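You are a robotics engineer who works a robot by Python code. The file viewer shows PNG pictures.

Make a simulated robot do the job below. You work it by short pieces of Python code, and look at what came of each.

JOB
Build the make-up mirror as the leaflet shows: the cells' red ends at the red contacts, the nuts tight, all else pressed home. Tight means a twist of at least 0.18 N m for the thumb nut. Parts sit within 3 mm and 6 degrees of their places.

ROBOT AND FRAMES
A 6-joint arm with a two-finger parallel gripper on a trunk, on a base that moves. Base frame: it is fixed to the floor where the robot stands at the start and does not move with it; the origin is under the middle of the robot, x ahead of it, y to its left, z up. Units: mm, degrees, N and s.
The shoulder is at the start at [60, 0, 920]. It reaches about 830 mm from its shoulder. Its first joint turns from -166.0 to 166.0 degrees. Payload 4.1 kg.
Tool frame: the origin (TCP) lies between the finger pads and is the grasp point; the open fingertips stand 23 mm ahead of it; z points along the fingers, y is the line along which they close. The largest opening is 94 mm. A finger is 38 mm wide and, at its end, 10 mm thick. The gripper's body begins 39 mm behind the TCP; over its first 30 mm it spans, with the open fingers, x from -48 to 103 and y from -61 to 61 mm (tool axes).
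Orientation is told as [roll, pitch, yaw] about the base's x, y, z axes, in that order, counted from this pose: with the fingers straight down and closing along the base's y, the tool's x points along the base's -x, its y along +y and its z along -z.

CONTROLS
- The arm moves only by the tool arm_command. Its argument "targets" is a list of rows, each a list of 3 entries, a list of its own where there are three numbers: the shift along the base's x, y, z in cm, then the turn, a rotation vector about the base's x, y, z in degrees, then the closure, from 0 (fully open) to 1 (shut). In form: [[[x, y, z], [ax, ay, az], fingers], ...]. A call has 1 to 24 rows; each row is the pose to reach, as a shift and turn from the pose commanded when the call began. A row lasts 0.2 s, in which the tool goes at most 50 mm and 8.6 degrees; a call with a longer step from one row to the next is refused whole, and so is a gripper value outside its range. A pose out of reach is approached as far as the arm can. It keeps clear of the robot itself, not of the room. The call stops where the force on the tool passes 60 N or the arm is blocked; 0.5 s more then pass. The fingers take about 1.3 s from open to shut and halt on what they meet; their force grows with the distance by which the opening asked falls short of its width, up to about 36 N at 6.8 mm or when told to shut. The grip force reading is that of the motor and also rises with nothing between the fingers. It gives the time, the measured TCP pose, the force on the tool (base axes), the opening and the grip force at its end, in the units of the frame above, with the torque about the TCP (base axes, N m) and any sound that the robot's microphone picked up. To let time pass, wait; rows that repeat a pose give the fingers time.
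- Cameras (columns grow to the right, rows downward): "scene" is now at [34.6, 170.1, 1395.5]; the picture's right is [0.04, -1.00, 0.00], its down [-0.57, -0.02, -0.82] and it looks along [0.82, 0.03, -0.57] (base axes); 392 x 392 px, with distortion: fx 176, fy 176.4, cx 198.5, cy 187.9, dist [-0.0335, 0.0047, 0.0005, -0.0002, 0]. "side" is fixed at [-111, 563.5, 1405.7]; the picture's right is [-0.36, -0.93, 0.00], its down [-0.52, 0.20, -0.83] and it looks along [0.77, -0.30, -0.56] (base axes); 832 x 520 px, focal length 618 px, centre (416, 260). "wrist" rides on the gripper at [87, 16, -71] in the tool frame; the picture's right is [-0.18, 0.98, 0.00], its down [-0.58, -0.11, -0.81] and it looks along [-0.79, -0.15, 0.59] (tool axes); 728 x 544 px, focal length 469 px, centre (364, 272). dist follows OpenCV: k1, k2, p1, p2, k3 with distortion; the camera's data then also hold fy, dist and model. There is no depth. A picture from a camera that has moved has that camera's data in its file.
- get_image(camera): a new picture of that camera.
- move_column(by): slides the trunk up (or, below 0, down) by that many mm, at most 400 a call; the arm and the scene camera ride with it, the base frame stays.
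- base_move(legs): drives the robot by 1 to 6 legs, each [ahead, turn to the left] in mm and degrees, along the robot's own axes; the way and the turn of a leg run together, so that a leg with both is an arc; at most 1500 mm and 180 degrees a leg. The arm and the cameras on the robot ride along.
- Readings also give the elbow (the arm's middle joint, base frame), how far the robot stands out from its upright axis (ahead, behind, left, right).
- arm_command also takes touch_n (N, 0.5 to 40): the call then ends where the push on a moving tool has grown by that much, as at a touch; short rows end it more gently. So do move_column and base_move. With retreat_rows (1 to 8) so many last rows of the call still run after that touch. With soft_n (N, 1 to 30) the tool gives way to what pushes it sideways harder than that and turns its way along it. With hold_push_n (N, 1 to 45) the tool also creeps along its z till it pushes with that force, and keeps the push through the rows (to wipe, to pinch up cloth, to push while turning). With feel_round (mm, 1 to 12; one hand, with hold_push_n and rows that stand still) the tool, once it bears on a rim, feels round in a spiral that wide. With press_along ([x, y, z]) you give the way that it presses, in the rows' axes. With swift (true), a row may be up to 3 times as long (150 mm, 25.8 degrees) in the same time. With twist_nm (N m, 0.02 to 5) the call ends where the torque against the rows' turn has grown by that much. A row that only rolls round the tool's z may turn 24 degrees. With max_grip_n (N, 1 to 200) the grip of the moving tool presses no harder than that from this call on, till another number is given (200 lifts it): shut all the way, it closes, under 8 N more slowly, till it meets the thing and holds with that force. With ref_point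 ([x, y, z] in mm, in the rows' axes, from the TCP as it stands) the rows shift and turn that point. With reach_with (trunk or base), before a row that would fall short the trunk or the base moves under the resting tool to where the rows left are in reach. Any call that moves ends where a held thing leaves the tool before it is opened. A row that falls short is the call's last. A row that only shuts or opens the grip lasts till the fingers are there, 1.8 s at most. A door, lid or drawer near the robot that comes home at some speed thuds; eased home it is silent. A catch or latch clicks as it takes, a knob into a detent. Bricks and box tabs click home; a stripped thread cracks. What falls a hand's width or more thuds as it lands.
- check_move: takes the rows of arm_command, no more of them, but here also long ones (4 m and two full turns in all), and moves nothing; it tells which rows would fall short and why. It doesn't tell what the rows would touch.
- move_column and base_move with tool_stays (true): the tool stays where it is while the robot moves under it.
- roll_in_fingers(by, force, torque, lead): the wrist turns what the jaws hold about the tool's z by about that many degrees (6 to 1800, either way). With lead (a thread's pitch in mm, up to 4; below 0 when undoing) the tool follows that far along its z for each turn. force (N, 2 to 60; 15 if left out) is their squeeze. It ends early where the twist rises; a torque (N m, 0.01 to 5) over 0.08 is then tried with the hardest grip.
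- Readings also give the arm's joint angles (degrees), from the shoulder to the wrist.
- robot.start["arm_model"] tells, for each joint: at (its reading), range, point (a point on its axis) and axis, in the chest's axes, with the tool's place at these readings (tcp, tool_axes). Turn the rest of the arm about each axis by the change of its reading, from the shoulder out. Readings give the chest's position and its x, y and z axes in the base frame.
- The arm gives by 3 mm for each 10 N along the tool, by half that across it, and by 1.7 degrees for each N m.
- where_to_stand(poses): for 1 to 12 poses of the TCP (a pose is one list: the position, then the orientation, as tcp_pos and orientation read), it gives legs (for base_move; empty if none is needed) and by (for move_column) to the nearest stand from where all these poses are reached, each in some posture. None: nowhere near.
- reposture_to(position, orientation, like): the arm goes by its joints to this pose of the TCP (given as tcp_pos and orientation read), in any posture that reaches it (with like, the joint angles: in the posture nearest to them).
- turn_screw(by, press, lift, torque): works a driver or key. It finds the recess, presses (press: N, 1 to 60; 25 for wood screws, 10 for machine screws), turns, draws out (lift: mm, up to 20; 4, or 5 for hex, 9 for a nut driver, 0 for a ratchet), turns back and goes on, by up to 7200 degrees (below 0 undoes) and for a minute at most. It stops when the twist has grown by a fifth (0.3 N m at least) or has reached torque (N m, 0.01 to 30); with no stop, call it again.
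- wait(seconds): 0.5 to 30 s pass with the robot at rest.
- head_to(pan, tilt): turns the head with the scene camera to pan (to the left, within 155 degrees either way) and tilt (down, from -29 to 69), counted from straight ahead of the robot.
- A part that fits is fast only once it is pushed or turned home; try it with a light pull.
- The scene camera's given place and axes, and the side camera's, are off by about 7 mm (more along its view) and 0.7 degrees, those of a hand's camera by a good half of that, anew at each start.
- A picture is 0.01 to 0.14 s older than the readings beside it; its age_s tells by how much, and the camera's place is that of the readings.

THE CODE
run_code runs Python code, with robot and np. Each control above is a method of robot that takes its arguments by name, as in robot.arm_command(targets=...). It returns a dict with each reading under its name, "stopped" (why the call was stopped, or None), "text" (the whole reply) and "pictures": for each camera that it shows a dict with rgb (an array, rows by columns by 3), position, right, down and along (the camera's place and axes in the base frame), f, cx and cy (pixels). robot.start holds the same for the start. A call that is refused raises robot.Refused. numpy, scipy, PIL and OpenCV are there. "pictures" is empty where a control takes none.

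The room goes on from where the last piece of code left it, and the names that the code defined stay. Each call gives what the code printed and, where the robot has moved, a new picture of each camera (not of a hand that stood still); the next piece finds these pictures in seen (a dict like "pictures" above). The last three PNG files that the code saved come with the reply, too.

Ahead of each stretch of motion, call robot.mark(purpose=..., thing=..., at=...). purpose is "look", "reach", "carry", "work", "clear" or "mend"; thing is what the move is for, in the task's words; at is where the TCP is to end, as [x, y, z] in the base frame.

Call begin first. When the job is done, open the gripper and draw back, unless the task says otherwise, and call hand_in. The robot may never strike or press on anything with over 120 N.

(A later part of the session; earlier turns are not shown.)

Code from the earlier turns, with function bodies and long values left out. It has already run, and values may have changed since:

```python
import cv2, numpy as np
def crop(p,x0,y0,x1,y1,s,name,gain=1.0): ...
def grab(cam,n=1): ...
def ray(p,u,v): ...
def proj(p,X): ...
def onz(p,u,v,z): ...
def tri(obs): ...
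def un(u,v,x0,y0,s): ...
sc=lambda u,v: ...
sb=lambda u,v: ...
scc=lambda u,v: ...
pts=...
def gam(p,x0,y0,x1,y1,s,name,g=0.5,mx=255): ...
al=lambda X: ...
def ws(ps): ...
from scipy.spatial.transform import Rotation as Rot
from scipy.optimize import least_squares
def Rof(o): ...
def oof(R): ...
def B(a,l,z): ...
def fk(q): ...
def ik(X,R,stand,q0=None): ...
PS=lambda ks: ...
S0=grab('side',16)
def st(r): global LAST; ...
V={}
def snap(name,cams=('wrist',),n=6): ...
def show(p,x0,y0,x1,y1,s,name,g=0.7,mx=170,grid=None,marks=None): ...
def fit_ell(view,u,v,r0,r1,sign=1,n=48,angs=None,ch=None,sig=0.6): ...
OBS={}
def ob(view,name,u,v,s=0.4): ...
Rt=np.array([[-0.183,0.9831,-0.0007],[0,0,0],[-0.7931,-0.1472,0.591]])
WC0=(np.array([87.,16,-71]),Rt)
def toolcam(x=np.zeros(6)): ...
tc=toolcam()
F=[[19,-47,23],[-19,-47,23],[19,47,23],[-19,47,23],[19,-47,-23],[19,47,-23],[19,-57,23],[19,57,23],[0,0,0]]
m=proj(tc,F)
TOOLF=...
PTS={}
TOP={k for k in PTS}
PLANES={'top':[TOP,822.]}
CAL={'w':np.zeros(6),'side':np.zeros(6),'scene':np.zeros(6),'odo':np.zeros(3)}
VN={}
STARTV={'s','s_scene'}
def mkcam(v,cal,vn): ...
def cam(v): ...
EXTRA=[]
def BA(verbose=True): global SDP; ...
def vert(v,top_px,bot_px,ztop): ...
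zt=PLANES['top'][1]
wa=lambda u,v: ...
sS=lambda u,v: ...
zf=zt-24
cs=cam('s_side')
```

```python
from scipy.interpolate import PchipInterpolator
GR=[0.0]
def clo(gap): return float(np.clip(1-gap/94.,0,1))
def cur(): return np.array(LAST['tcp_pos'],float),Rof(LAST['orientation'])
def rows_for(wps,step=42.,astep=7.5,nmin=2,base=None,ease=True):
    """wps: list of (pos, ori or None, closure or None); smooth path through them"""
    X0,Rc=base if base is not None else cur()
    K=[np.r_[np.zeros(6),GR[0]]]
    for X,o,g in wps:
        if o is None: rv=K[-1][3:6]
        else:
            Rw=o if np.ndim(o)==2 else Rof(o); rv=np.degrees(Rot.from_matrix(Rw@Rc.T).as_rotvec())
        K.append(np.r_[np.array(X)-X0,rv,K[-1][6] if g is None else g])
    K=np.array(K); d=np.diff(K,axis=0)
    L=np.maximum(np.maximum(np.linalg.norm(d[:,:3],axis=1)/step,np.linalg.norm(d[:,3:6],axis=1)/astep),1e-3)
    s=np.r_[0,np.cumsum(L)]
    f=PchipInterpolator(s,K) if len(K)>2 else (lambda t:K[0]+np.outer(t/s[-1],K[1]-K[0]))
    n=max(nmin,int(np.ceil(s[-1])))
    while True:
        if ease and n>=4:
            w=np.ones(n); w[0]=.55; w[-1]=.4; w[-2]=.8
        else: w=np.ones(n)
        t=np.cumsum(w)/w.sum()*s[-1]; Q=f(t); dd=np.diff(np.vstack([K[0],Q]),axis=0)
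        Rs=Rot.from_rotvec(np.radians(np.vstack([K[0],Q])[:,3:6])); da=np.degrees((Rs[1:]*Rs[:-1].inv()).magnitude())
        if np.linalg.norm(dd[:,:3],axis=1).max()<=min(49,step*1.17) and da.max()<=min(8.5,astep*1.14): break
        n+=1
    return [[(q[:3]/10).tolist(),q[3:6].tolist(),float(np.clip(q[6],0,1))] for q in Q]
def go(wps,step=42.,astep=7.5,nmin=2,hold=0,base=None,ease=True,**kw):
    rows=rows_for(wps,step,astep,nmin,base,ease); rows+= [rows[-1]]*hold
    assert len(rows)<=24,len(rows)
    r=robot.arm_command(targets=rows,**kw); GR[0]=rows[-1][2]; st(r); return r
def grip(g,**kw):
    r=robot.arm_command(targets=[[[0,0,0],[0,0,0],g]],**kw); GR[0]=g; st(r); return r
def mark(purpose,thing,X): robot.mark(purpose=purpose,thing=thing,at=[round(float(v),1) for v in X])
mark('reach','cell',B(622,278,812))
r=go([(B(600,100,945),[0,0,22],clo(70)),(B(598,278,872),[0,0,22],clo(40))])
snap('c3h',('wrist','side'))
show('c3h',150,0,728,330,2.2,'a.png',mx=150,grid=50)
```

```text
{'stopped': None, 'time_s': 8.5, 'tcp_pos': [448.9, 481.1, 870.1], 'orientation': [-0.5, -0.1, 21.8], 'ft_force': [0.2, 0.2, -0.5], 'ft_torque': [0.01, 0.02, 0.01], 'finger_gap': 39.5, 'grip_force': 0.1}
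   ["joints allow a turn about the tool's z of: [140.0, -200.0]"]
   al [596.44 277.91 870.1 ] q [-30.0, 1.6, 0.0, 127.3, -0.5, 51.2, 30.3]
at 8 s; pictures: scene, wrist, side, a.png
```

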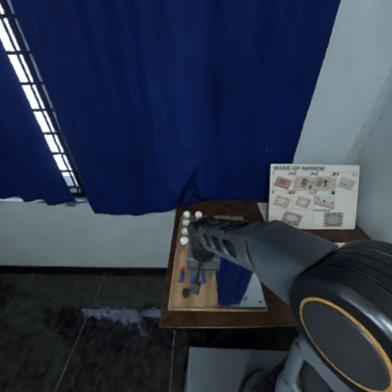

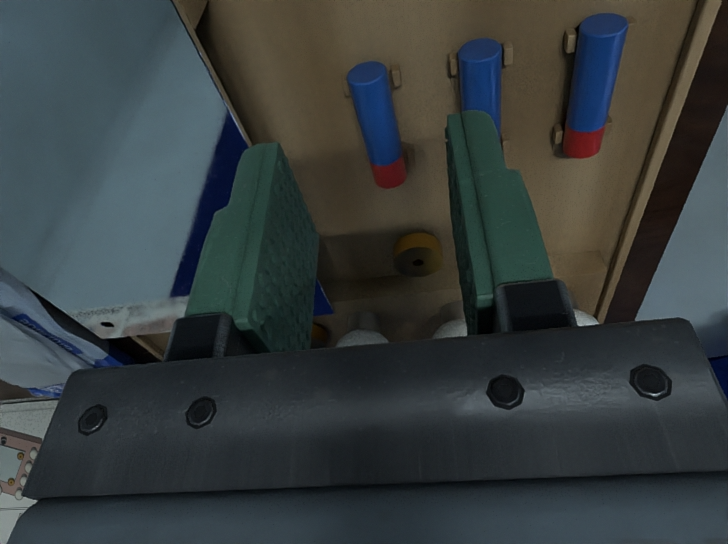

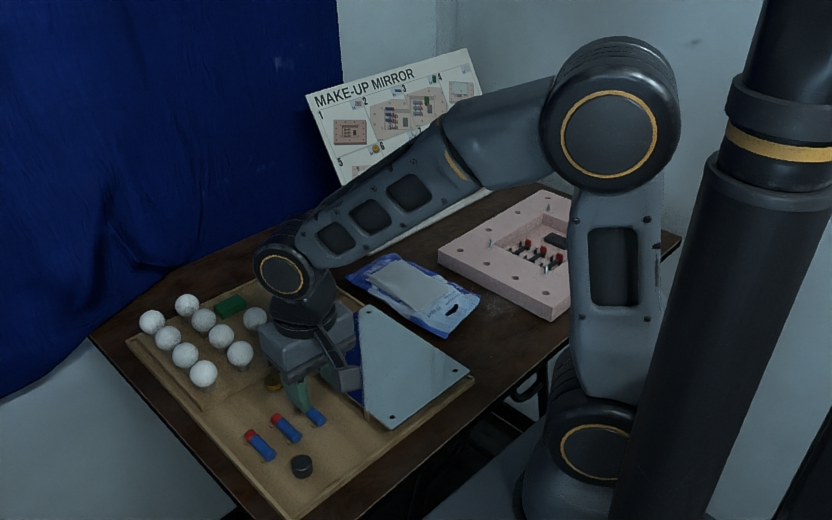

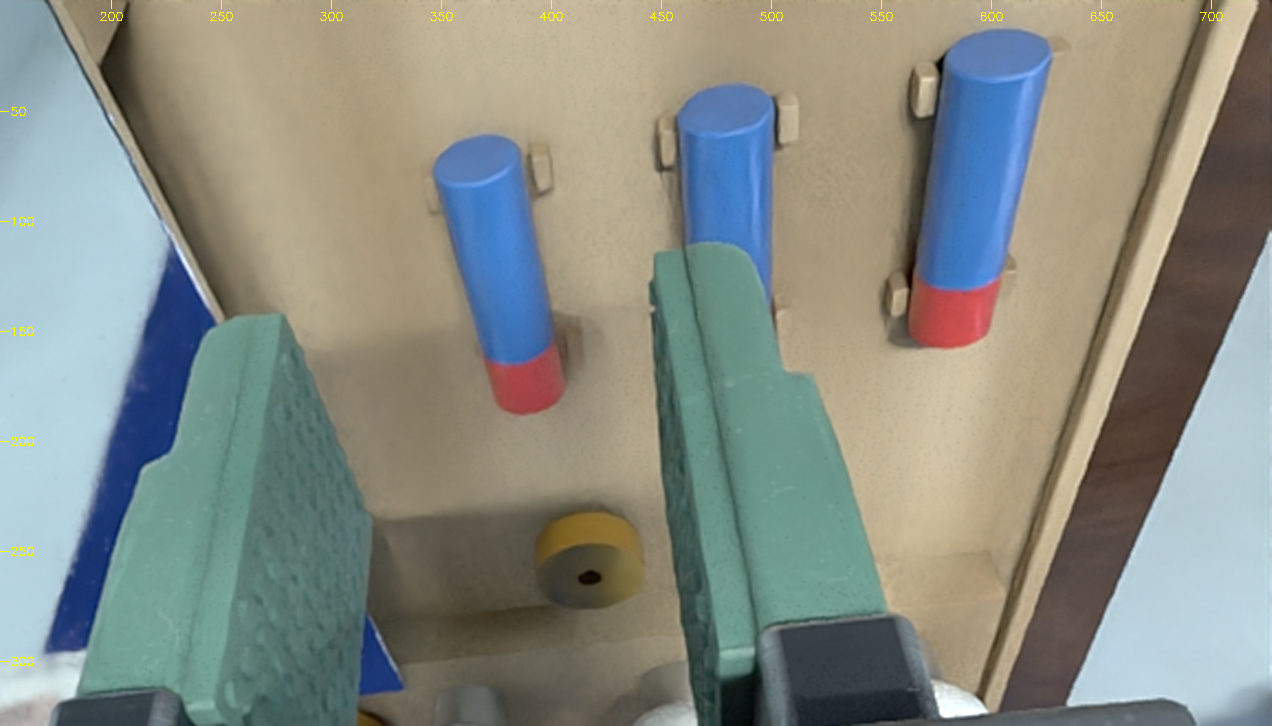

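```python
show('s_side',235,365,335,485,10,'a.png',mx=130,grid=10)
show('c3h',330,0,650,200,4,'b.png',mx=150,grid=20)
show('c3h',60,220,460,360,3,'c.png',mx=150,grid=20)
```

```text
at 8 s; pictures: a.png, b.png, c.png
```

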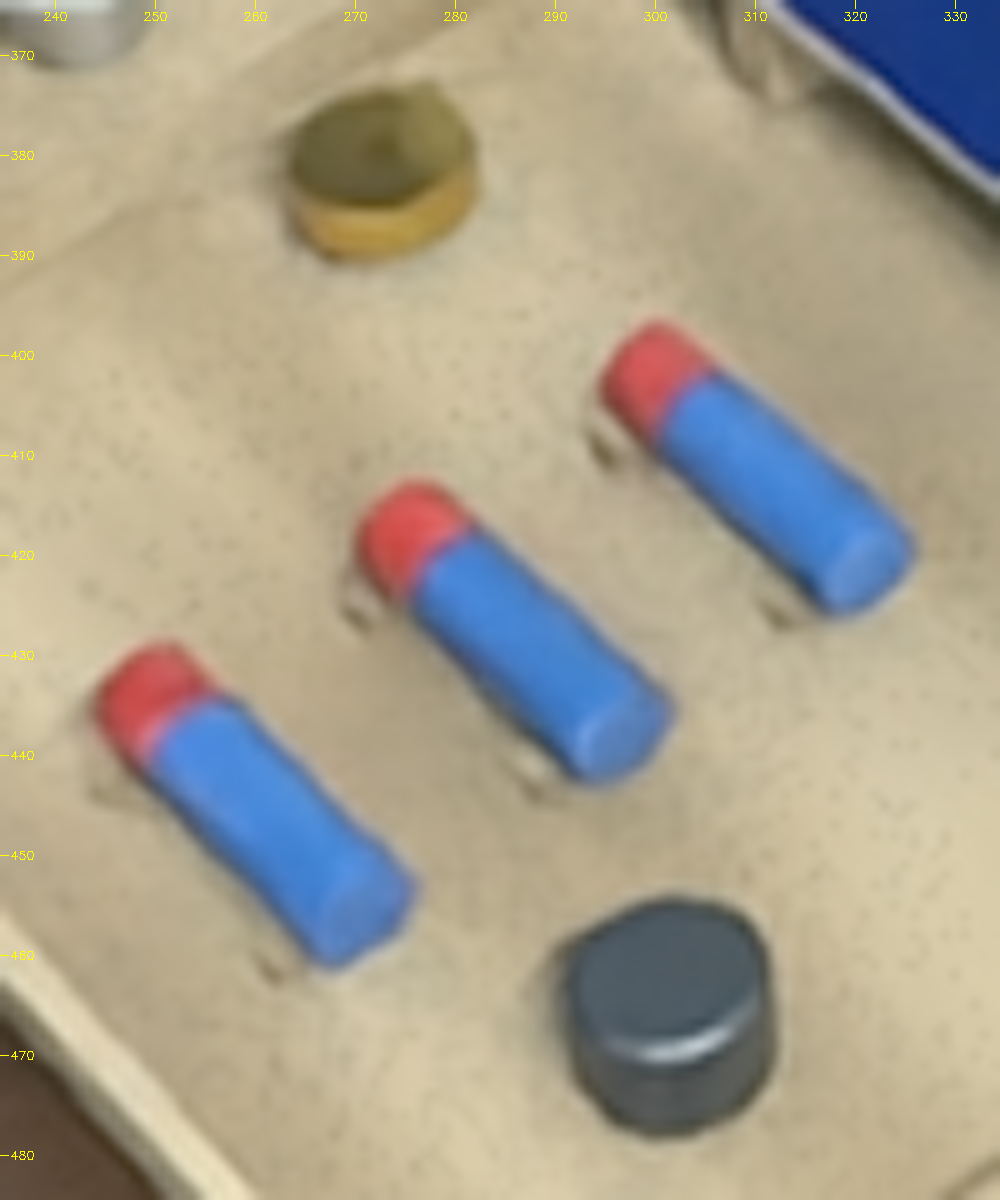

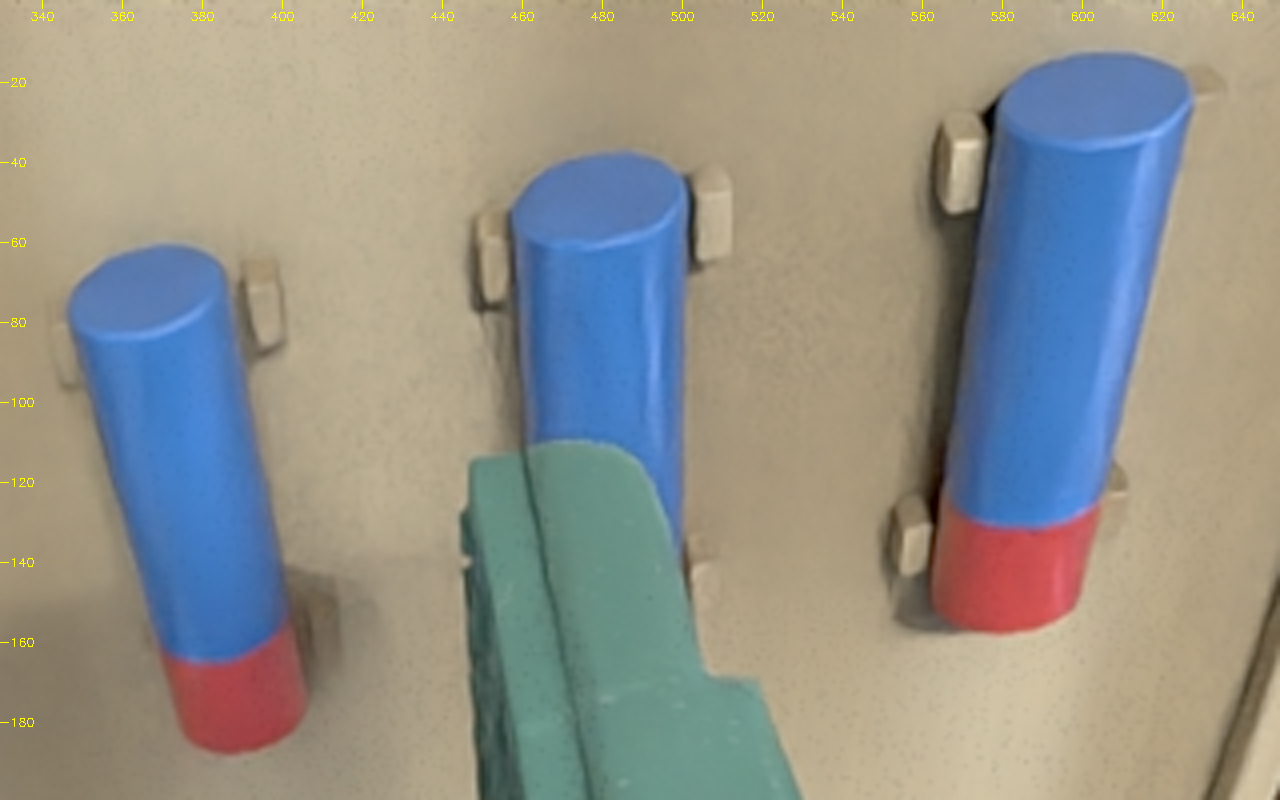

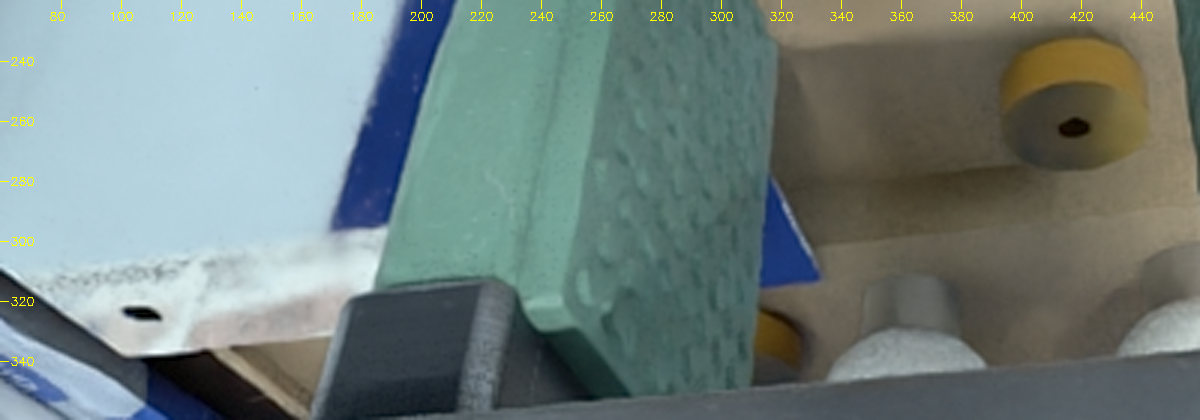

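```python
def obc(view,name,u,v,x0,y0,s,sig=.5): ob(view,name,*un(u,v,x0,y0,s),sig)
for nm,w,s_ in(('c3b',(147,292),(866,568)),('c2b',(599,200),(622,738)),('c1b',(1096,100),(360,915))):
    obc('c3h',nm,*w,330,0,4,.8); obc('s_side',nm,*s_,235,365,10,.5)
obc('c3h','nutA',1074,126,60,220,3,.5); obc('s_side','nutA',381,147,235,365,10,.5)
obc('c3h','mhFR',141,313,60,220,3,.5); obc('c3h','mFL',820,281,60,220,3,.7); obc('c3h','mFR',125,358,60,220,3,.8)
for nm,(u,v) in {'mhFR':(533,133),'mhNR':(1050,483),'mhNL':(673,762),'mhFL':(159,351),'mFL':(77,357),'mFR':(536,80),'mNR':(1144,486),'mNL':(668,842)}.items(): obc('s_side',nm,u,v,280,290,6,.4 if 'h' in nm else .7)
obc('w1','mhFR',679,211,520,70,4,.4); obc('w1','mFR',574,284,520,70,4,.6)
PLANES['mir']=[{'mhFR','mhNR','mhNL','mhFL','mFL','mFR','mNR','mNL'},802.]
PLANES['cell']=[{'c1b','c2b','c3b'},791.]
TOOLF['tipN2']=((276.5,142),(446.7,114),(18.5,20.2,22.5),(.7,.6,.7))
TOOLF['rear2']=((247.5,318),(477.5,295),(18.6,20,-28.4),(.7,.6,2))
print(BA())
for k in ['c1b','c2b','c3b','nutA','mhFR','mhNR','mhNL','mhFL','mFL','mFR','mNR','mNL','hL1','hL4','hR4']: print(k,al(PTS[k]),SDP[k])
zc=PLANES['cell'][1]; c=cam('c3h')
for nm,(l_,r_,top) in {'c3':((163,655),(291,625),(232,753)),'c1':((942,500),(1100,505),(1003,632))}.items():
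    a=onz(c,*un(*l_,330,0,4),zc+1);b=onz(c,*un(*r_,330,0,4),zc+1); print(nm,al((a+b)/2),np.linalg.norm(a-b),al(onz(c,*un(*top,330,0,4),zc+7)))
```

```text
cost 9.8 w [-0.41 -1.79 -0.84  0.14  0.35  0.26] sd [0.66 0.34 0.84 0.11 0.19 0.13] 
side [-0.52 -2.54 16.37 -0.03  0.34 -0.11] odo [ 0.87 -0.19  0.  ] planes {'top': 809.61, 'mir': 809.14, 'cell': 791.38} [1.28 1.   1.66]
  c3h rms 0.15 [ 0.07  0.1   0.11 -0.01 -0.02  0.02] []
  s rms 0.14 [ 0.02 -0.    0.02 -0.   -0.01 -0.  ] []
  s_side rms 0.18 [-0.  0. -0.  0.  0. -0.] []
  w1 rms 0.1 [-0.1  -0.09 -0.13 -0.03  0.03  0.  ] []
[[ 18.43  47.45  22.54]
 [-18.19  47.39  23.24]
 [ 18.41  47.04 -28.12]
 [ 18.73  20.61  22.13]
 [ 18.51  20.47 -27.92]]
c1b [594.99 351.34 791.38] [0.91 0.93 1.66]
c2b [595.98 313.22 791.38] [1.01 0.68 1.67]
c3b [597.13 275.27 791.38] [1.13 0.51 1.67]
nutA [698.1  282.37 797.6 ] [2.42 0.94 2.12]
mhFR [710.3  103.31 809.14] [1.09 0.84 1.  ]
mhNR [532.34  98.96 809.14] [1.23 1.07 1.01]
mhNL [529.12 215.02 809.14] [1.18 0.92 1.01]
mhFL [707.6  219.58 809.14] [1.35 0.96 1.01]
mFL [720.53 233.63 809.14] [1.21 0.66 1.01]
mFR [725.35  89.19 809.14] [1.16 0.91 1.01]
mNR [517.11  84.28 809.14] [1.62 1.41 1.01]
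mNL [513.92 229.72 809.14] [1.47 1.17 1.01]
hL1 [ 554.23 -131.03  809.61] [1.42 1.18 1.29]
hL4 [ 733.25 -123.02  809.62] [1.25 0.93 1.28]
hR4 [ 745.58 -392.34  809.61] [2.26 1.83 1.29]
c3 [635.06 276.25 792.38] 13.417398840614863 [644.86 275.22 798.38]
c1 [632.32 351.94 792.38] 14.926793896452404 [642.59 350.53 798.38]
at 8 s; pictures: none, as the robot has not moved
```

```python
mark('reach','cell',B(621.6,275.9,811))
r=go([(B(619,276,838),[0,0,23.5],clo(30)),(B(621.6,275.9,811),[0,0,23.5],clo(28))],step=25)
snap('c3a')
r=grip(1.0)
snap('c3g')
show('c3a',200,60,560,340,3,'a.png',mx=130,grid=20)
```

```text
{'stopped': None, 'time_s': 9.5, 'tcp_pos': [472.8, 487.3, 812.0], 'orientation': [0.8, 0.0, 23.7], 'ft_force': [-0.1, 0.3, -0.1], 'ft_torque': [0.03, 0.0, -0.02], 'finger_gap': 27.6, 'grip_force': 0.0}
   ["joints allow a turn about the tool's z of: [140.0, -190.0]"]
   al [620.92 274.7  812.  ] q [-27.0, 12.0, 0.0, 126.7, 1.0, 41.0, 24.5]
{'stopped': None, 'time_s': 10.2, 'tcp_pos': [473.5, 489.5, 811.8], 'orientation': [0.8, 0.0, 23.6], 'ft_force': [-0.7, 2.3, -0.8], 'ft_torque': [0.01, 0.0, -0.04], 'finger_gap': 20.7, 'grip_force': 35.9}
   ['mean force: [-0.1, 0.48, -0.07]', "joints allow a turn about the tool's z of: [140.0, -190.0]"]
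   al [622.39 276.48 811.8 ] q [-27.1, 12.0, 0.0, 126.7, 1.0, 41.0, 24.7]
at 10 s; pictures: scene, wrist, side, a.png
```

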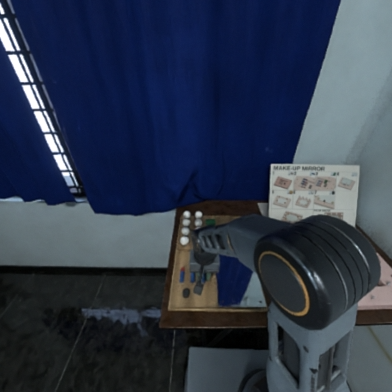

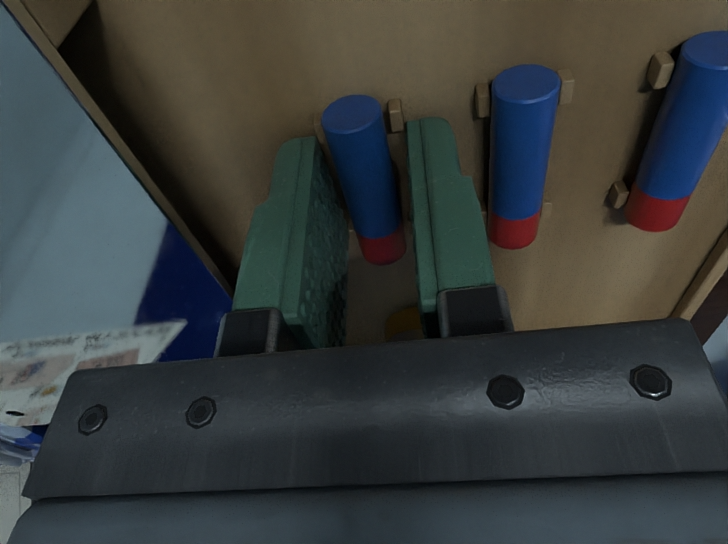

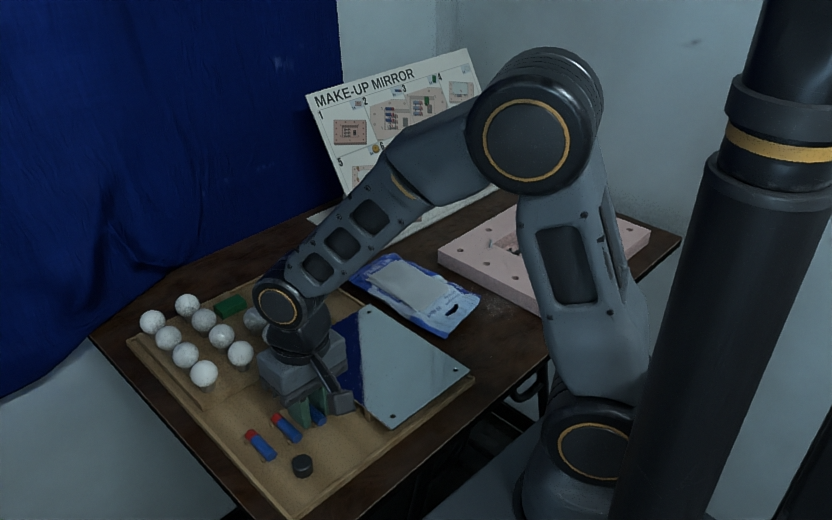

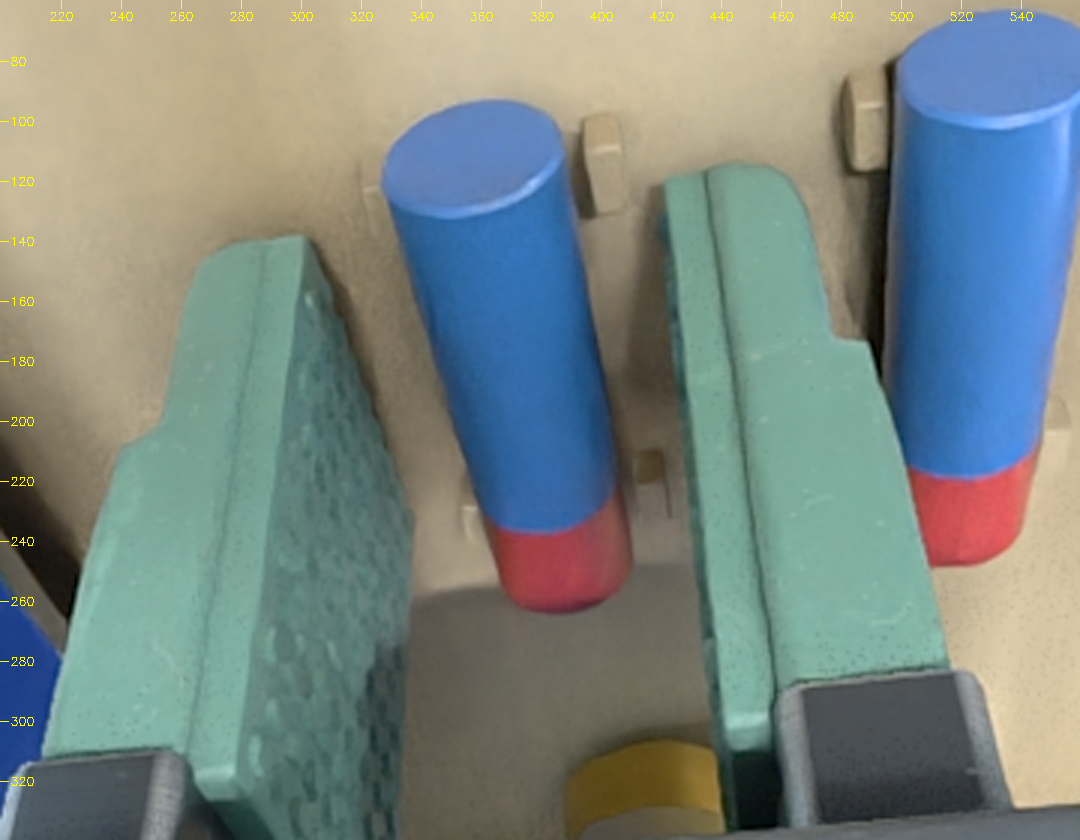

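```python
obc('c3a','c3b',474,159,200,60,3,.8); obc('c3a','c2b',997,69,200,60,3,1.0)
# chock right of cell 3 (near one): top face corners ; chock left of cell 2 
show('c3a',370,50,600,150,5,'a.png',mx=130,grid=20)
show('c3h',370,20,520,100,8,'b.png',mx=130,grid=20)
show('c3g',260,60,728,300,3,'c.png',mx=130,grid=20)
```

```text
at 10 s; pictures: a.png, b.png, c.png
```

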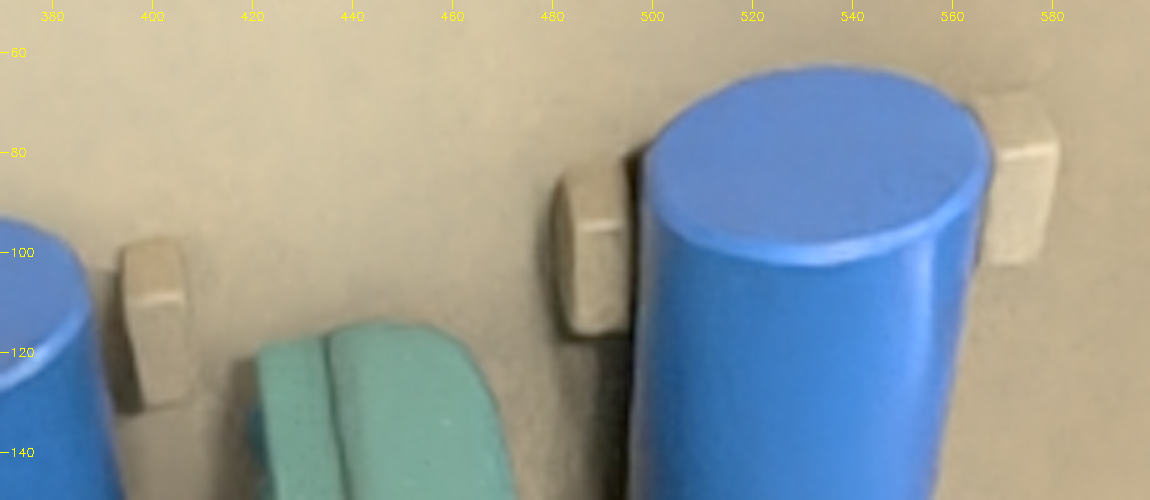

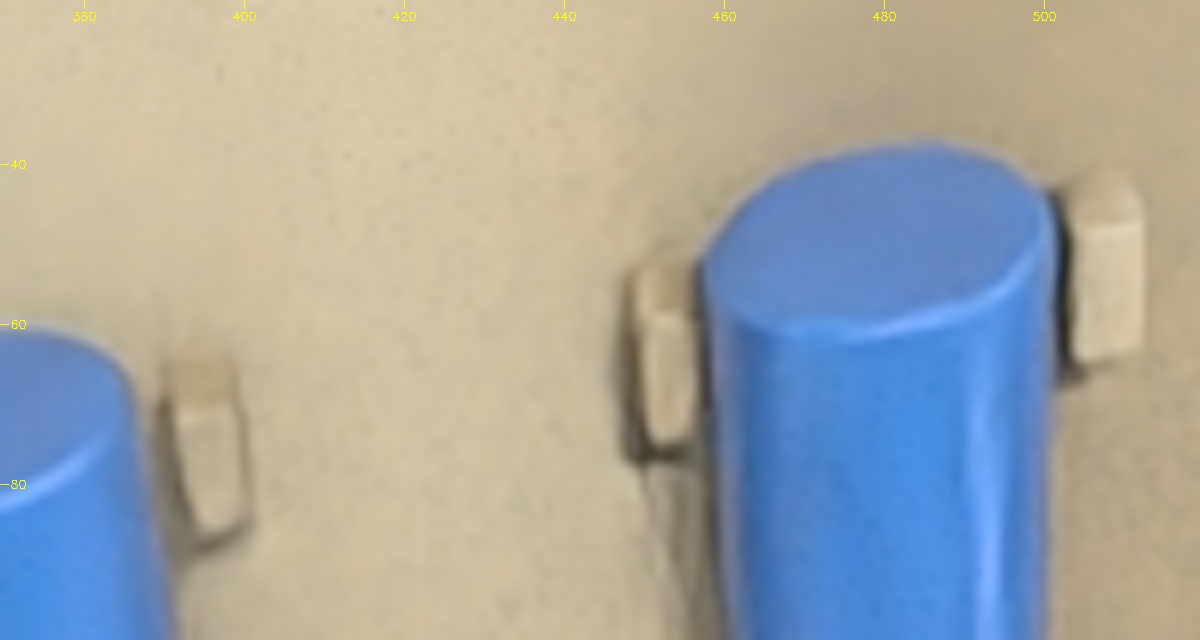

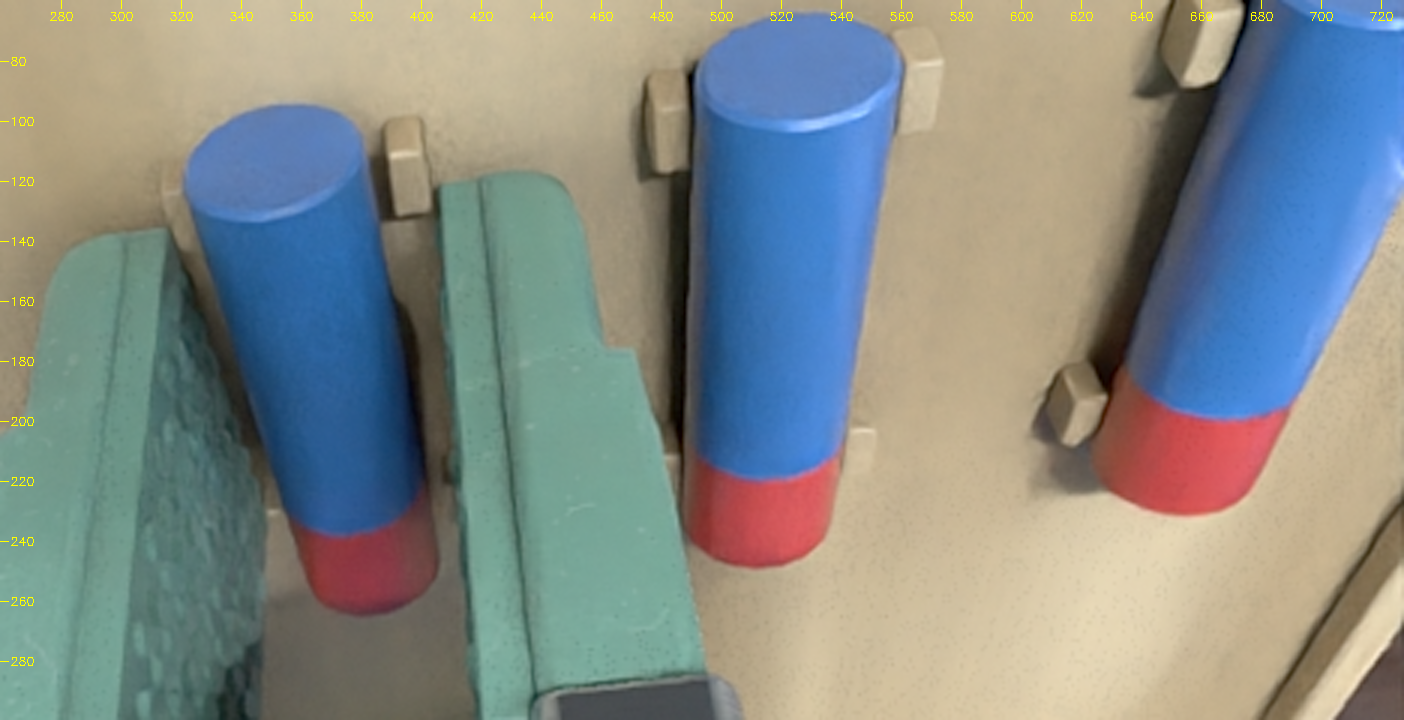

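```python
obc('c3g','c3b',275,162,260,60,3,.8); obc('c3g','c2b',799,72,260,60,3,.8); obc('c3a','c2b',818,165,370,50,5,.8)
for nm,a,h,g in (('k3n',(158,298),(204,409),(404,154)),('k2rn',(600,225),(670,313),(669,113)),('k2ln',(1027,152),(1112,224),(923,64)),('k2rf',(601,333),(676,443),(668,172)),('k2lf',(1009,263),(1107,359),(917,130))):
    obc('c3a',nm,*a,370,50,5,.6); obc('c3h',nm,*h,370,20,8,.6); obc('c3g',nm,*g,260,60,3,.7)
PLANES['chock']=[{'k3n','k2rn','k2ln','k2rf','k2lf'},789.]
TOOLF['tipN3']=(un(304,236,200,60,3),un(665,181,200,60,3),(18.5,14.3,22.4),(.5,.5,.5))
print(BA())
for k in ['c1b','c2b','c3b','k3n','k2rn','k2ln','k2rf','k2lf']: print(k,al(PTS[k]),SDP[k])
zc=PLANES['cell'][1]; zk=PLANES['chock'][1]; c=cam('c3a')
for nm,(u,v,z) in {'redtop':(558,612,zc+7),'bluetop':(455,218,zc+7),'kfar_n':(651,481,zk),'kfar_f':(652,520,zk)}.items(): print(nm,al(onz(c,*un(u,v,200,60,3),z)))
print(vert('c3a',un(158,298,370,50,5),un(151,240,370,50,5),zk))
for v in V:
    p=V[v]
    if p['cam']=='wrist':
        R=Rof(p['ori']); print(v,R.T@(p['position']-p['tcp']))
```

```text
cost 20.9 w [-0.32 -1.72 -0.54  0.17  0.27  0.28] sd [0.61 0.32 0.78 0.1  0.16 0.13] 
side [-0.6  -2.55 17.12 -0.05  0.33 -0.1 ] odo [ 0.66 -0.04  0.02] planes {'top': 809.86, 'mir': 809.25, 'cell': 792.24, 'chock': 790.27} [1.18 0.92 1.34 1.47]
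  c3a rms 0.27 [ 0.47  0.3   0.11  0.   -0.   -0.01] []
  c3g rms 0.46 [-0.56 -0.29 -0.23 -0.    0.    0.01] []
  c3h rms 0.33 [ 0.11  0.08  0.24 -0.01 -0.02  0.02] []
  s rms 0.14 [ 0.01 -0.    0.01 -0.   -0.01 -0.  ] []
  s_side rms 0.18 [-0.  0.  0. -0. -0. -0.] []
  w1 rms 0.1 [-0.1  -0.08 -0.13 -0.03  0.03  0.01] []
[[ 18.48  47.4   22.62]
 [-18.14  47.36  23.31]
 [ 18.42  47.07 -27.9 ]
 [ 18.78  20.59  22.21]
 [ 18.48  20.49 -27.67]
 [ 18.44  14.57  22.27]]
c1b [594.64 350.95 792.23] [0.78 0.77 1.34]
c2b [595.71 313.15 792.24] [0.83 0.6  1.34]
c3b [596.77 275.21 792.24] [0.96 0.33 1.35]
k3n [598.96 284.82 790.27] [1.01 0.39 1.47]
k2rn [598.54 304.58 790.27] [0.94 0.57 1.47]
k2ln [597.9  322.62 790.27] [0.87 0.75 1.47]
k2rf [604.15 304.8  790.27] [0.99 0.59 1.47]
k2lf [603.52 322.95 790.27] [0.92 0.78 1.47]
redtop [644.04 275.3  799.24]
bluetop [596.62 273.67 799.24]
kfar_n [636.5  285.68 790.27]
kfar_f [642.25 285.38 790.27]
(np.float64(-4.6), np.float64(0.3))
s [ 88.   16.4 -71.3]
w1 [ 89.65  16.1  -70.84]
c3h [ 88.21  16.82 -73.1 ]
c3a [ 85.94  17.41 -69.96]
c3g [ 87.57  16.1  -70.08]
at 10 s; pictures: none, as the robot has not moved
```

```python
COFF=np.array([87.4,16.3,-71.1])
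def fuse(tcp,ori,p):
    R1=Rof(ori); Mc=np.array([p['right'],p['down'],p['along']]); R2=Rot.from_matrix(Mc.T@WC0[1]).as_matrix()
    R=Rot.from_matrix([R1,R2]).mean().as_matrix()
    return 0.6*np.array(tcp)+0.4*(p['position']-R@COFF),oof(R)
for v,p in V.items():
    if p['cam']=='wrist': p['tcp_raw']=p['tcp'].copy(); p['tcp'],p['ori']=fuse(p['tcp'],p['ori'],p)
def snap(name,cams=('wrist',),n=4):
    for c in cams:
        p=grab(c,n); p['tcp']=np.array(LAST['tcp_pos']); p['ori']=np.array(LAST['orientation']); p['cam']=c; p['q']=LAST.get('joint angles'); p['gap']=LAST['finger_gap']
        if c=='wrist':
            p['tcp_raw']=p['tcp'].copy(); p['tcp'],p['ori']=fuse(p['tcp'],p['ori'],p); LAST['fused']=(p['tcp'],Rof(p['ori']))
        V[name+('' if c=='wrist' else '_'+c)]=p
def cur():
    if 'fused' not in LAST:
        p=LAST.get('pictures',{}).get('wrist') or grab('wrist',1)
        X,o=fuse(LAST['tcp_pos'],LAST['orientation'],p); LAST['fused']=(X,Rof(o))
    return LAST['fused']
def tcp_for(Xw,o,pt): return np.array(Xw)-(o if np.ndim(o)==2 else Rof(o))@np.array(pt,float)
CORN=[-19,0,23]
o=[0,30,23.5]; X=tcp_for(B(624.5,275.9,788.3),o,CORN); print(al(X))
mark('mend','cell',X)
X0,_=cur()
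r=grip(clo(28))
om=[0,15,23.5]
r=go([(tcp_for(B(632,275.9,792),om,CORN),om,None),(X,o,None)],step=20,astep=6.5)
snap('c3t')
t=toolcam(CAL['w'])
cc=cam('c3t')
show('c3t',200,100,560,380,3,'a.png',mx=130,grid=20,marks=np.vstack([proj(cc,[PTS['c3b'],PTS['c2b'],PTS['k3n']]),proj(t,[[-19,-14,23],[-19,14,23]])]))
```

```text
[619.55 275.77 817.72]
{'stopped': None, 'time_s': 11.0, 'tcp_pos': [474.0, 487.5, 810.5], 'orientation': [0.8, 0.0, 23.6], 'ft_force': [-1.0, -0.3, -0.6], 'ft_torque': [0.01, 0.01, 0.0], 'finger_gap': 27.6, 'grip_force': 0.1}
   ['mean force: [-0.66, 1.79, 0.29]', "joints allow a turn about the tool's z of: [140.0, -190.0]"]
   al [622.11 274.44 810.5 ] q [-27.0, 12.0, 0.0, 126.8, 1.0, 41.0, 24.5]
{'stopped': None, 'time_s': 12.5, 'tcp_pos': [471.7, 488.7, 818.9], 'orientation': [-0.1, 29.9, 23.6], 'ft_force': [1.0, -0.5, 0.4], 'ft_torque': [-0.03, 0.02, -0.02], 'finger_gap': 27.6, 'grip_force': 0.1}
   ["joints allow a turn about the tool's z of: [150.0, -180.0]"]
   al [620.42 276.41 818.9 ] q [-22.6, 25.5, 0.0, 109.6, 10.6, 73.4, 15.3]
at 13 s; pictures: scene, wrist, side, a.png
```

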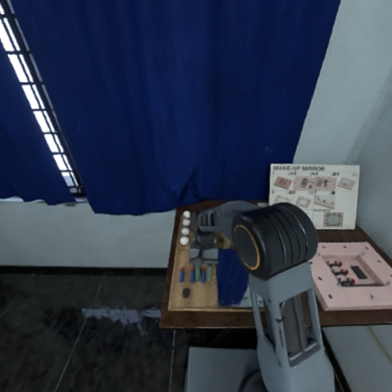

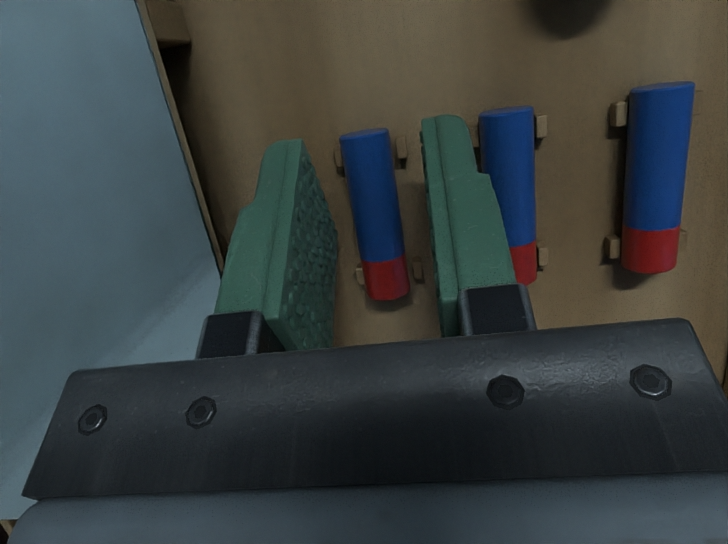

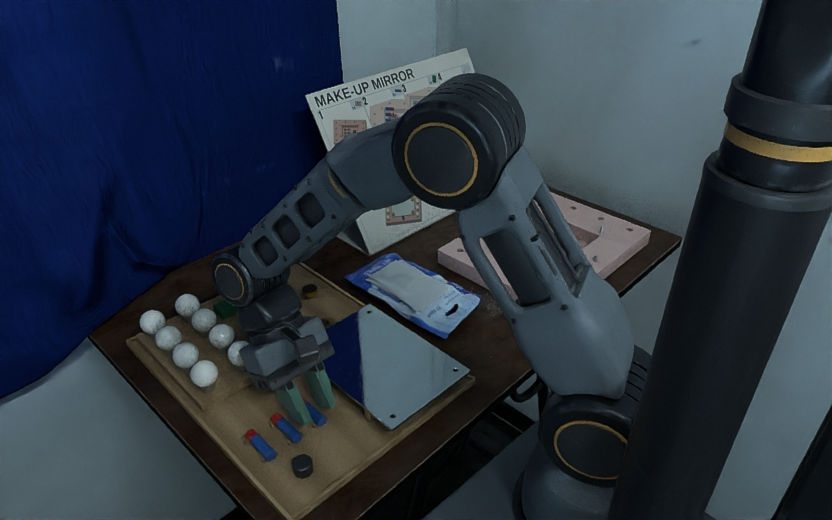

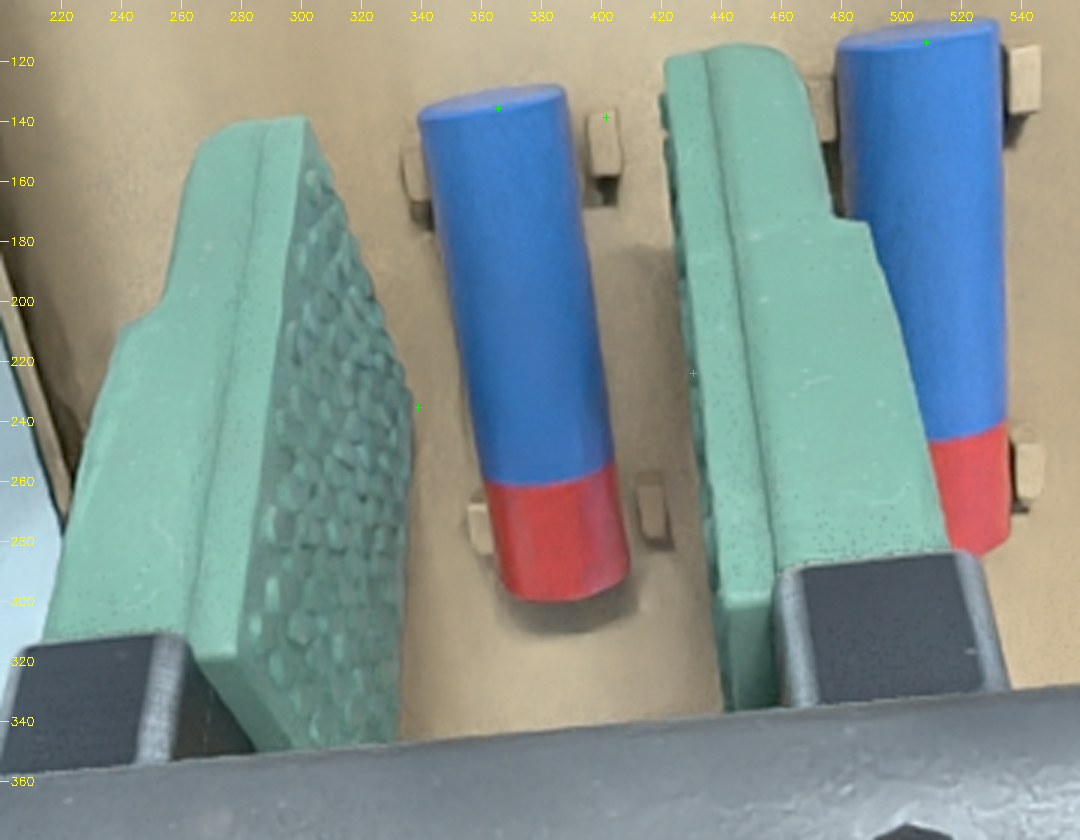

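```python
import inspect
VSIG=np.array([.55,.55,.55,.05,.05,.05])
def BA(verbose=False):
    names=sorted({k for v,k in OBS}); views=sorted({v for v,k in OBS}); pl=list(PLANES); tf=list(TOOLF)
    for k in names:
        if k not in PTS:
            o=[(cam(v),*OBS[(v,kk)][:2]) for v,kk in OBS if kk==k]
            PTS[k]=tri(o)[0] if len(o)>1 else onz(*o[0],805)
    byv={v:([names.index(k) for vv,k in OBS if vv==v],np.array([OBS[(vv,k)] for vv,k in OBS if vv==v])) for v in views}
    x0=np.concatenate([CAL['w'],CAL['side'],CAL['scene'],CAL['odo']]+[VN.get(v,np.zeros(6)) for v in views]+[PTS[k] for k in names]+[[PLANES[k][1] for k in pl]]+[TOOLF[k][2] for k in tf]).astype(float)
    nv=len(views);n=len(names)
    def unp(x):
        cal={'w':x[:6],'side':x[6:12],'scene':x[12:18],'odo':x[18:21]};i=21
        vn=x[i:i+6*nv].reshape(-1,6);i+=6*nv;Pp=x[i:i+3*n].reshape(-1,3);i+=3*n
        return cal,vn,Pp,x[i:i+len(pl)],x[i+len(pl):].reshape(-1,3)
    Pi=np.array([PTS[k] for k in names]); pli=[[names.index(m) for m in sorted(PLANES[k][0]) if m in names] for k in pl]
    cache={}
    def f(x):
        cal,vn,Pp,zs,tp=unp(x); r=[cal['w']/[3,3,3,.4,.4,.4],cal['side']/[6,6,12,.6,.6,.6],cal['scene']/[6,6,10,.6,.6,.6],cal['odo']/[2,2,.2],(vn/VSIG).ravel(),((Pp-Pi)/200).ravel()]
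        for j,v in enumerate(views):
            key=(v,x[:21].tobytes(),vn[j].tobytes())
            if key not in cache:
                if len(cache)>5000: cache.clear()
                cache[key]=mkcam(v,cal,vn[j])
            idx,o=byv[v]; r.append(((proj(cache[key],Pp[idx])-o[:,:2])/o[:,2:3]).ravel())
        for j,k in enumerate(pl): r.append((Pp[pli[j],2]-zs[j])/.1)
        t=toolcam(cal['w'])
        for j,k in enumerate(tf):
            a,b,pr,sg=TOOLF[k]; r.append(((proj(t,[tp[j]*[1,-1,1],tp[j]])-[a,b])/1.0).ravel()); r.append((tp[j]-pr)/sg)
        D=dict(zip(names,Pp))
        for e in EXTRA: r.append(np.atleast_1d(e(D,dict(zip(pl,zs)))).ravel())
        return np.concatenate(r)
    s=least_squares(f,x0,loss='soft_l1',f_scale=2.,x_scale='jac',max_nfev=15,ftol=1e-5)
    cal,vn,Pp,zs,tp=unp(s.x); CAL.update(cal); VN.update(dict(zip(views,vn))); PTS.update(dict(zip(names,Pp)))
    for j,k in enumerate(pl): PLANES[k][1]=zs[j]
    sd=np.sqrt(np.diag(np.linalg.inv(s.jac.T@s.jac))); sc_,_,sP,sz,_=unp(sd)
    global SDP; SDP=dict(zip(names,sP))
    print('cost',round(s.cost,1),'w',cal['w'],'sd',sc_['w'],'planes',dict(zip(pl,zs.round(2).tolist())),sz)
    for v in views:
        idx,o=byv[v]; e=proj(cam(v),Pp[idx])-o[:,:2]
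        bad=[(names[i],ee.round(1).tolist()) for i,ee,ss in zip(idx,e,o[:,2]) if np.abs(ee).max()>2.5*ss]
        if verbose or bad: print(' ',v,'rms',np.sqrt((e**2).mean()).round(2),VN[v],bad)
    return tp
def tool_of(v):
    p=V[v];vn=VN.get(v,np.zeros(6)); return p['tcp']+vn[:3],Rot.from_rotvec(np.radians(vn[3:6])).as_matrix()@Rof(p['ori'])
obc('c3t','c3b',492,101,200,60,3,1.0); obc('c3t','c2b',917,35,200,60,3,1.0)
obc('c3t','k3n',603,112,200,60,3,.7); obc('c3t','k2ln',1025,47,200,60,3,.7); obc('c3t','k2lf',1021,113,200,60,3,.7); obc('c3t','k2rf',825,140,200,60,3,1.0)
ob('c3t','c1b',662.5,85.5,1.2)
obc('c3t','k3f',652,486,200,60,3,.7); obc('c3a','k3f',651,481,200,60,3,.7); PLANES['chock'][0].add('k3f')
BA(True)
X,R=tool_of('c3t'); print('corner',al(X+R@CORN)); 
for k in ['c1b','c2b','c3b','k3n','k3f']: print(k,al(PTS[k]),SDP[k])
zc=PLANES['cell'][1]
print('red end',al(onz(cam('c3t'),*un(560,600,200,60,3),zc+7)),al(onz(cam('c3t'),651,274,zc+7)))
```

```text
cost 157.6 w [ 0.14 -1.69 -1.47  0.24  0.31  0.2 ] sd [0.62 0.33 0.81 0.12 0.19 0.13] planes {'top': 809.88, 'mir': 809.05, 'cell': 791.89, 'chock': 792.15} [1.34 1.14 1.45 1.58]
  c3a rms 0.43 [-1.24 -0.2  -1.39  0.   -0.    0.01] []
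  c3g rms 0.57 [-2.23 -0.42 -1.24  0.    0.   -0.01] []
  c3h rms 0.68 [-1.28 -0.73 -1.57 -0.01 -0.01  0.  ] [('c1b', [0.3, 2.3])]
  c3t rms 8.41 [ 6.34  2.3   3.38  0.01 -0.01  0.03] [('c3b', [1.4, 5.6]), ('c2b', [0.9, 3.9]), ('c1b', [-0.5, -32.7]), ('k3f', [-0.6, 2.2])]
  s rms 0.15 [ 0.03 -0.06  0.01 -0.   -0.   -0.  ] []
  s_side rms 0.19 [-0.  0. -0. -0.  0. -0.] []
  w1 rms 0.1 [-0.72 -0.11 -0.61 -0.02  0.02  0.01] []
corner [631.86 276.65 792.92]
c1b [592.87 351.32 791.84] [1.07 0.88 1.45]
c2b [593.16 313.32 791.93] [1.04 0.63 1.45]
c3b [594.34 275.57 791.93] [1.13 0.43 1.46]
k3n [595.11 285.26 792.18] [1.16 0.48 1.58]
k3f [631.52 286.46 792.1 ] [1.49 0.62 1.58]
red end [639.59 276.77 798.89] [650.84 351.65 798.89]
at 13 s; pictures: none, as the robot has not moved
```

```python
del OBS[('c3t','c1b')]
BA(True)
cc=cam('c3t')
ks=['c1b','c2b','c3b','k3n','k3f','k2ln','k2lf']
print(proj(cc,[PTS[k] for k in ks]))
show('c3t',300,20,728,320,3,'a.png',mx=130,grid=20,marks=proj(cc,[PTS[k] for k in ks]))
X,R=tool_of('c3t'); print('corner',al(X+R@CORN)); 
for k in ks: print(k,al(PTS[k]),SDP[k])
```

```text
cost 72.6 w [ 0.91 -1.35 -2.69  0.15  0.43  0.38] sd [0.67 0.34 0.88 0.11 0.17 0.13] planes {'top': 811.35, 'mir': 810.81, 'cell': 797.21, 'chock': 795.37} [1.28 1.07 1.38 1.41]
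  c3a rms 0.42 [-0.18 -0.05 -0.19  0.01  0.01 -0.  ] []
  c3g rms 0.54 [-1.08 -0.23 -0.1   0.01  0.   -0.01] []
  c3h rms 0.52 [-0.13 -0.76 -0.37 -0.02 -0.01 -0.01] []
  c3t rms 0.84 [ 6.3   1.94  3.47  0.01 -0.    0.01] [('k2lf', [1.8, -0.7])]
  s rms 0.18 [ 0.06 -0.01  0.05 -0.   -0.   -0.  ] []
  s_side rms 0.23 [-0.  0.  0. -0.  0.  0.] []
  w1 rms 0.11 [-0.11 -0.05 -0.51 -0.01  0.01  0.01] []
[[664.16  44.37]
 [505.75  70.98]
 [364.38  94.48]
 [400.31  97.58]
 [416.27 222.5 ]
 [541.14  74.65]
 [541.82  96.65]]
corner [631.68 276.33 793.  ]
c1b [590.59 349.85 797.2 ] [0.87 0.85 1.38]
c2b [591.55 312.54 797.2 ] [0.9  0.63 1.38]
c3b [592.42 275.91 797.24] [1.01 0.42 1.39]
k3n [594.53 285.25 795.39] [1.   0.46 1.42]
k3f [629.94 286.33 795.4 ] [1.31 0.58 1.42]
k2ln [593.68 321.67 795.32] [0.89 0.73 1.42]
k2lf [599.06 321.91 795.33] [0.93 0.75 1.42]
at 13 s; pictures: a.png
```

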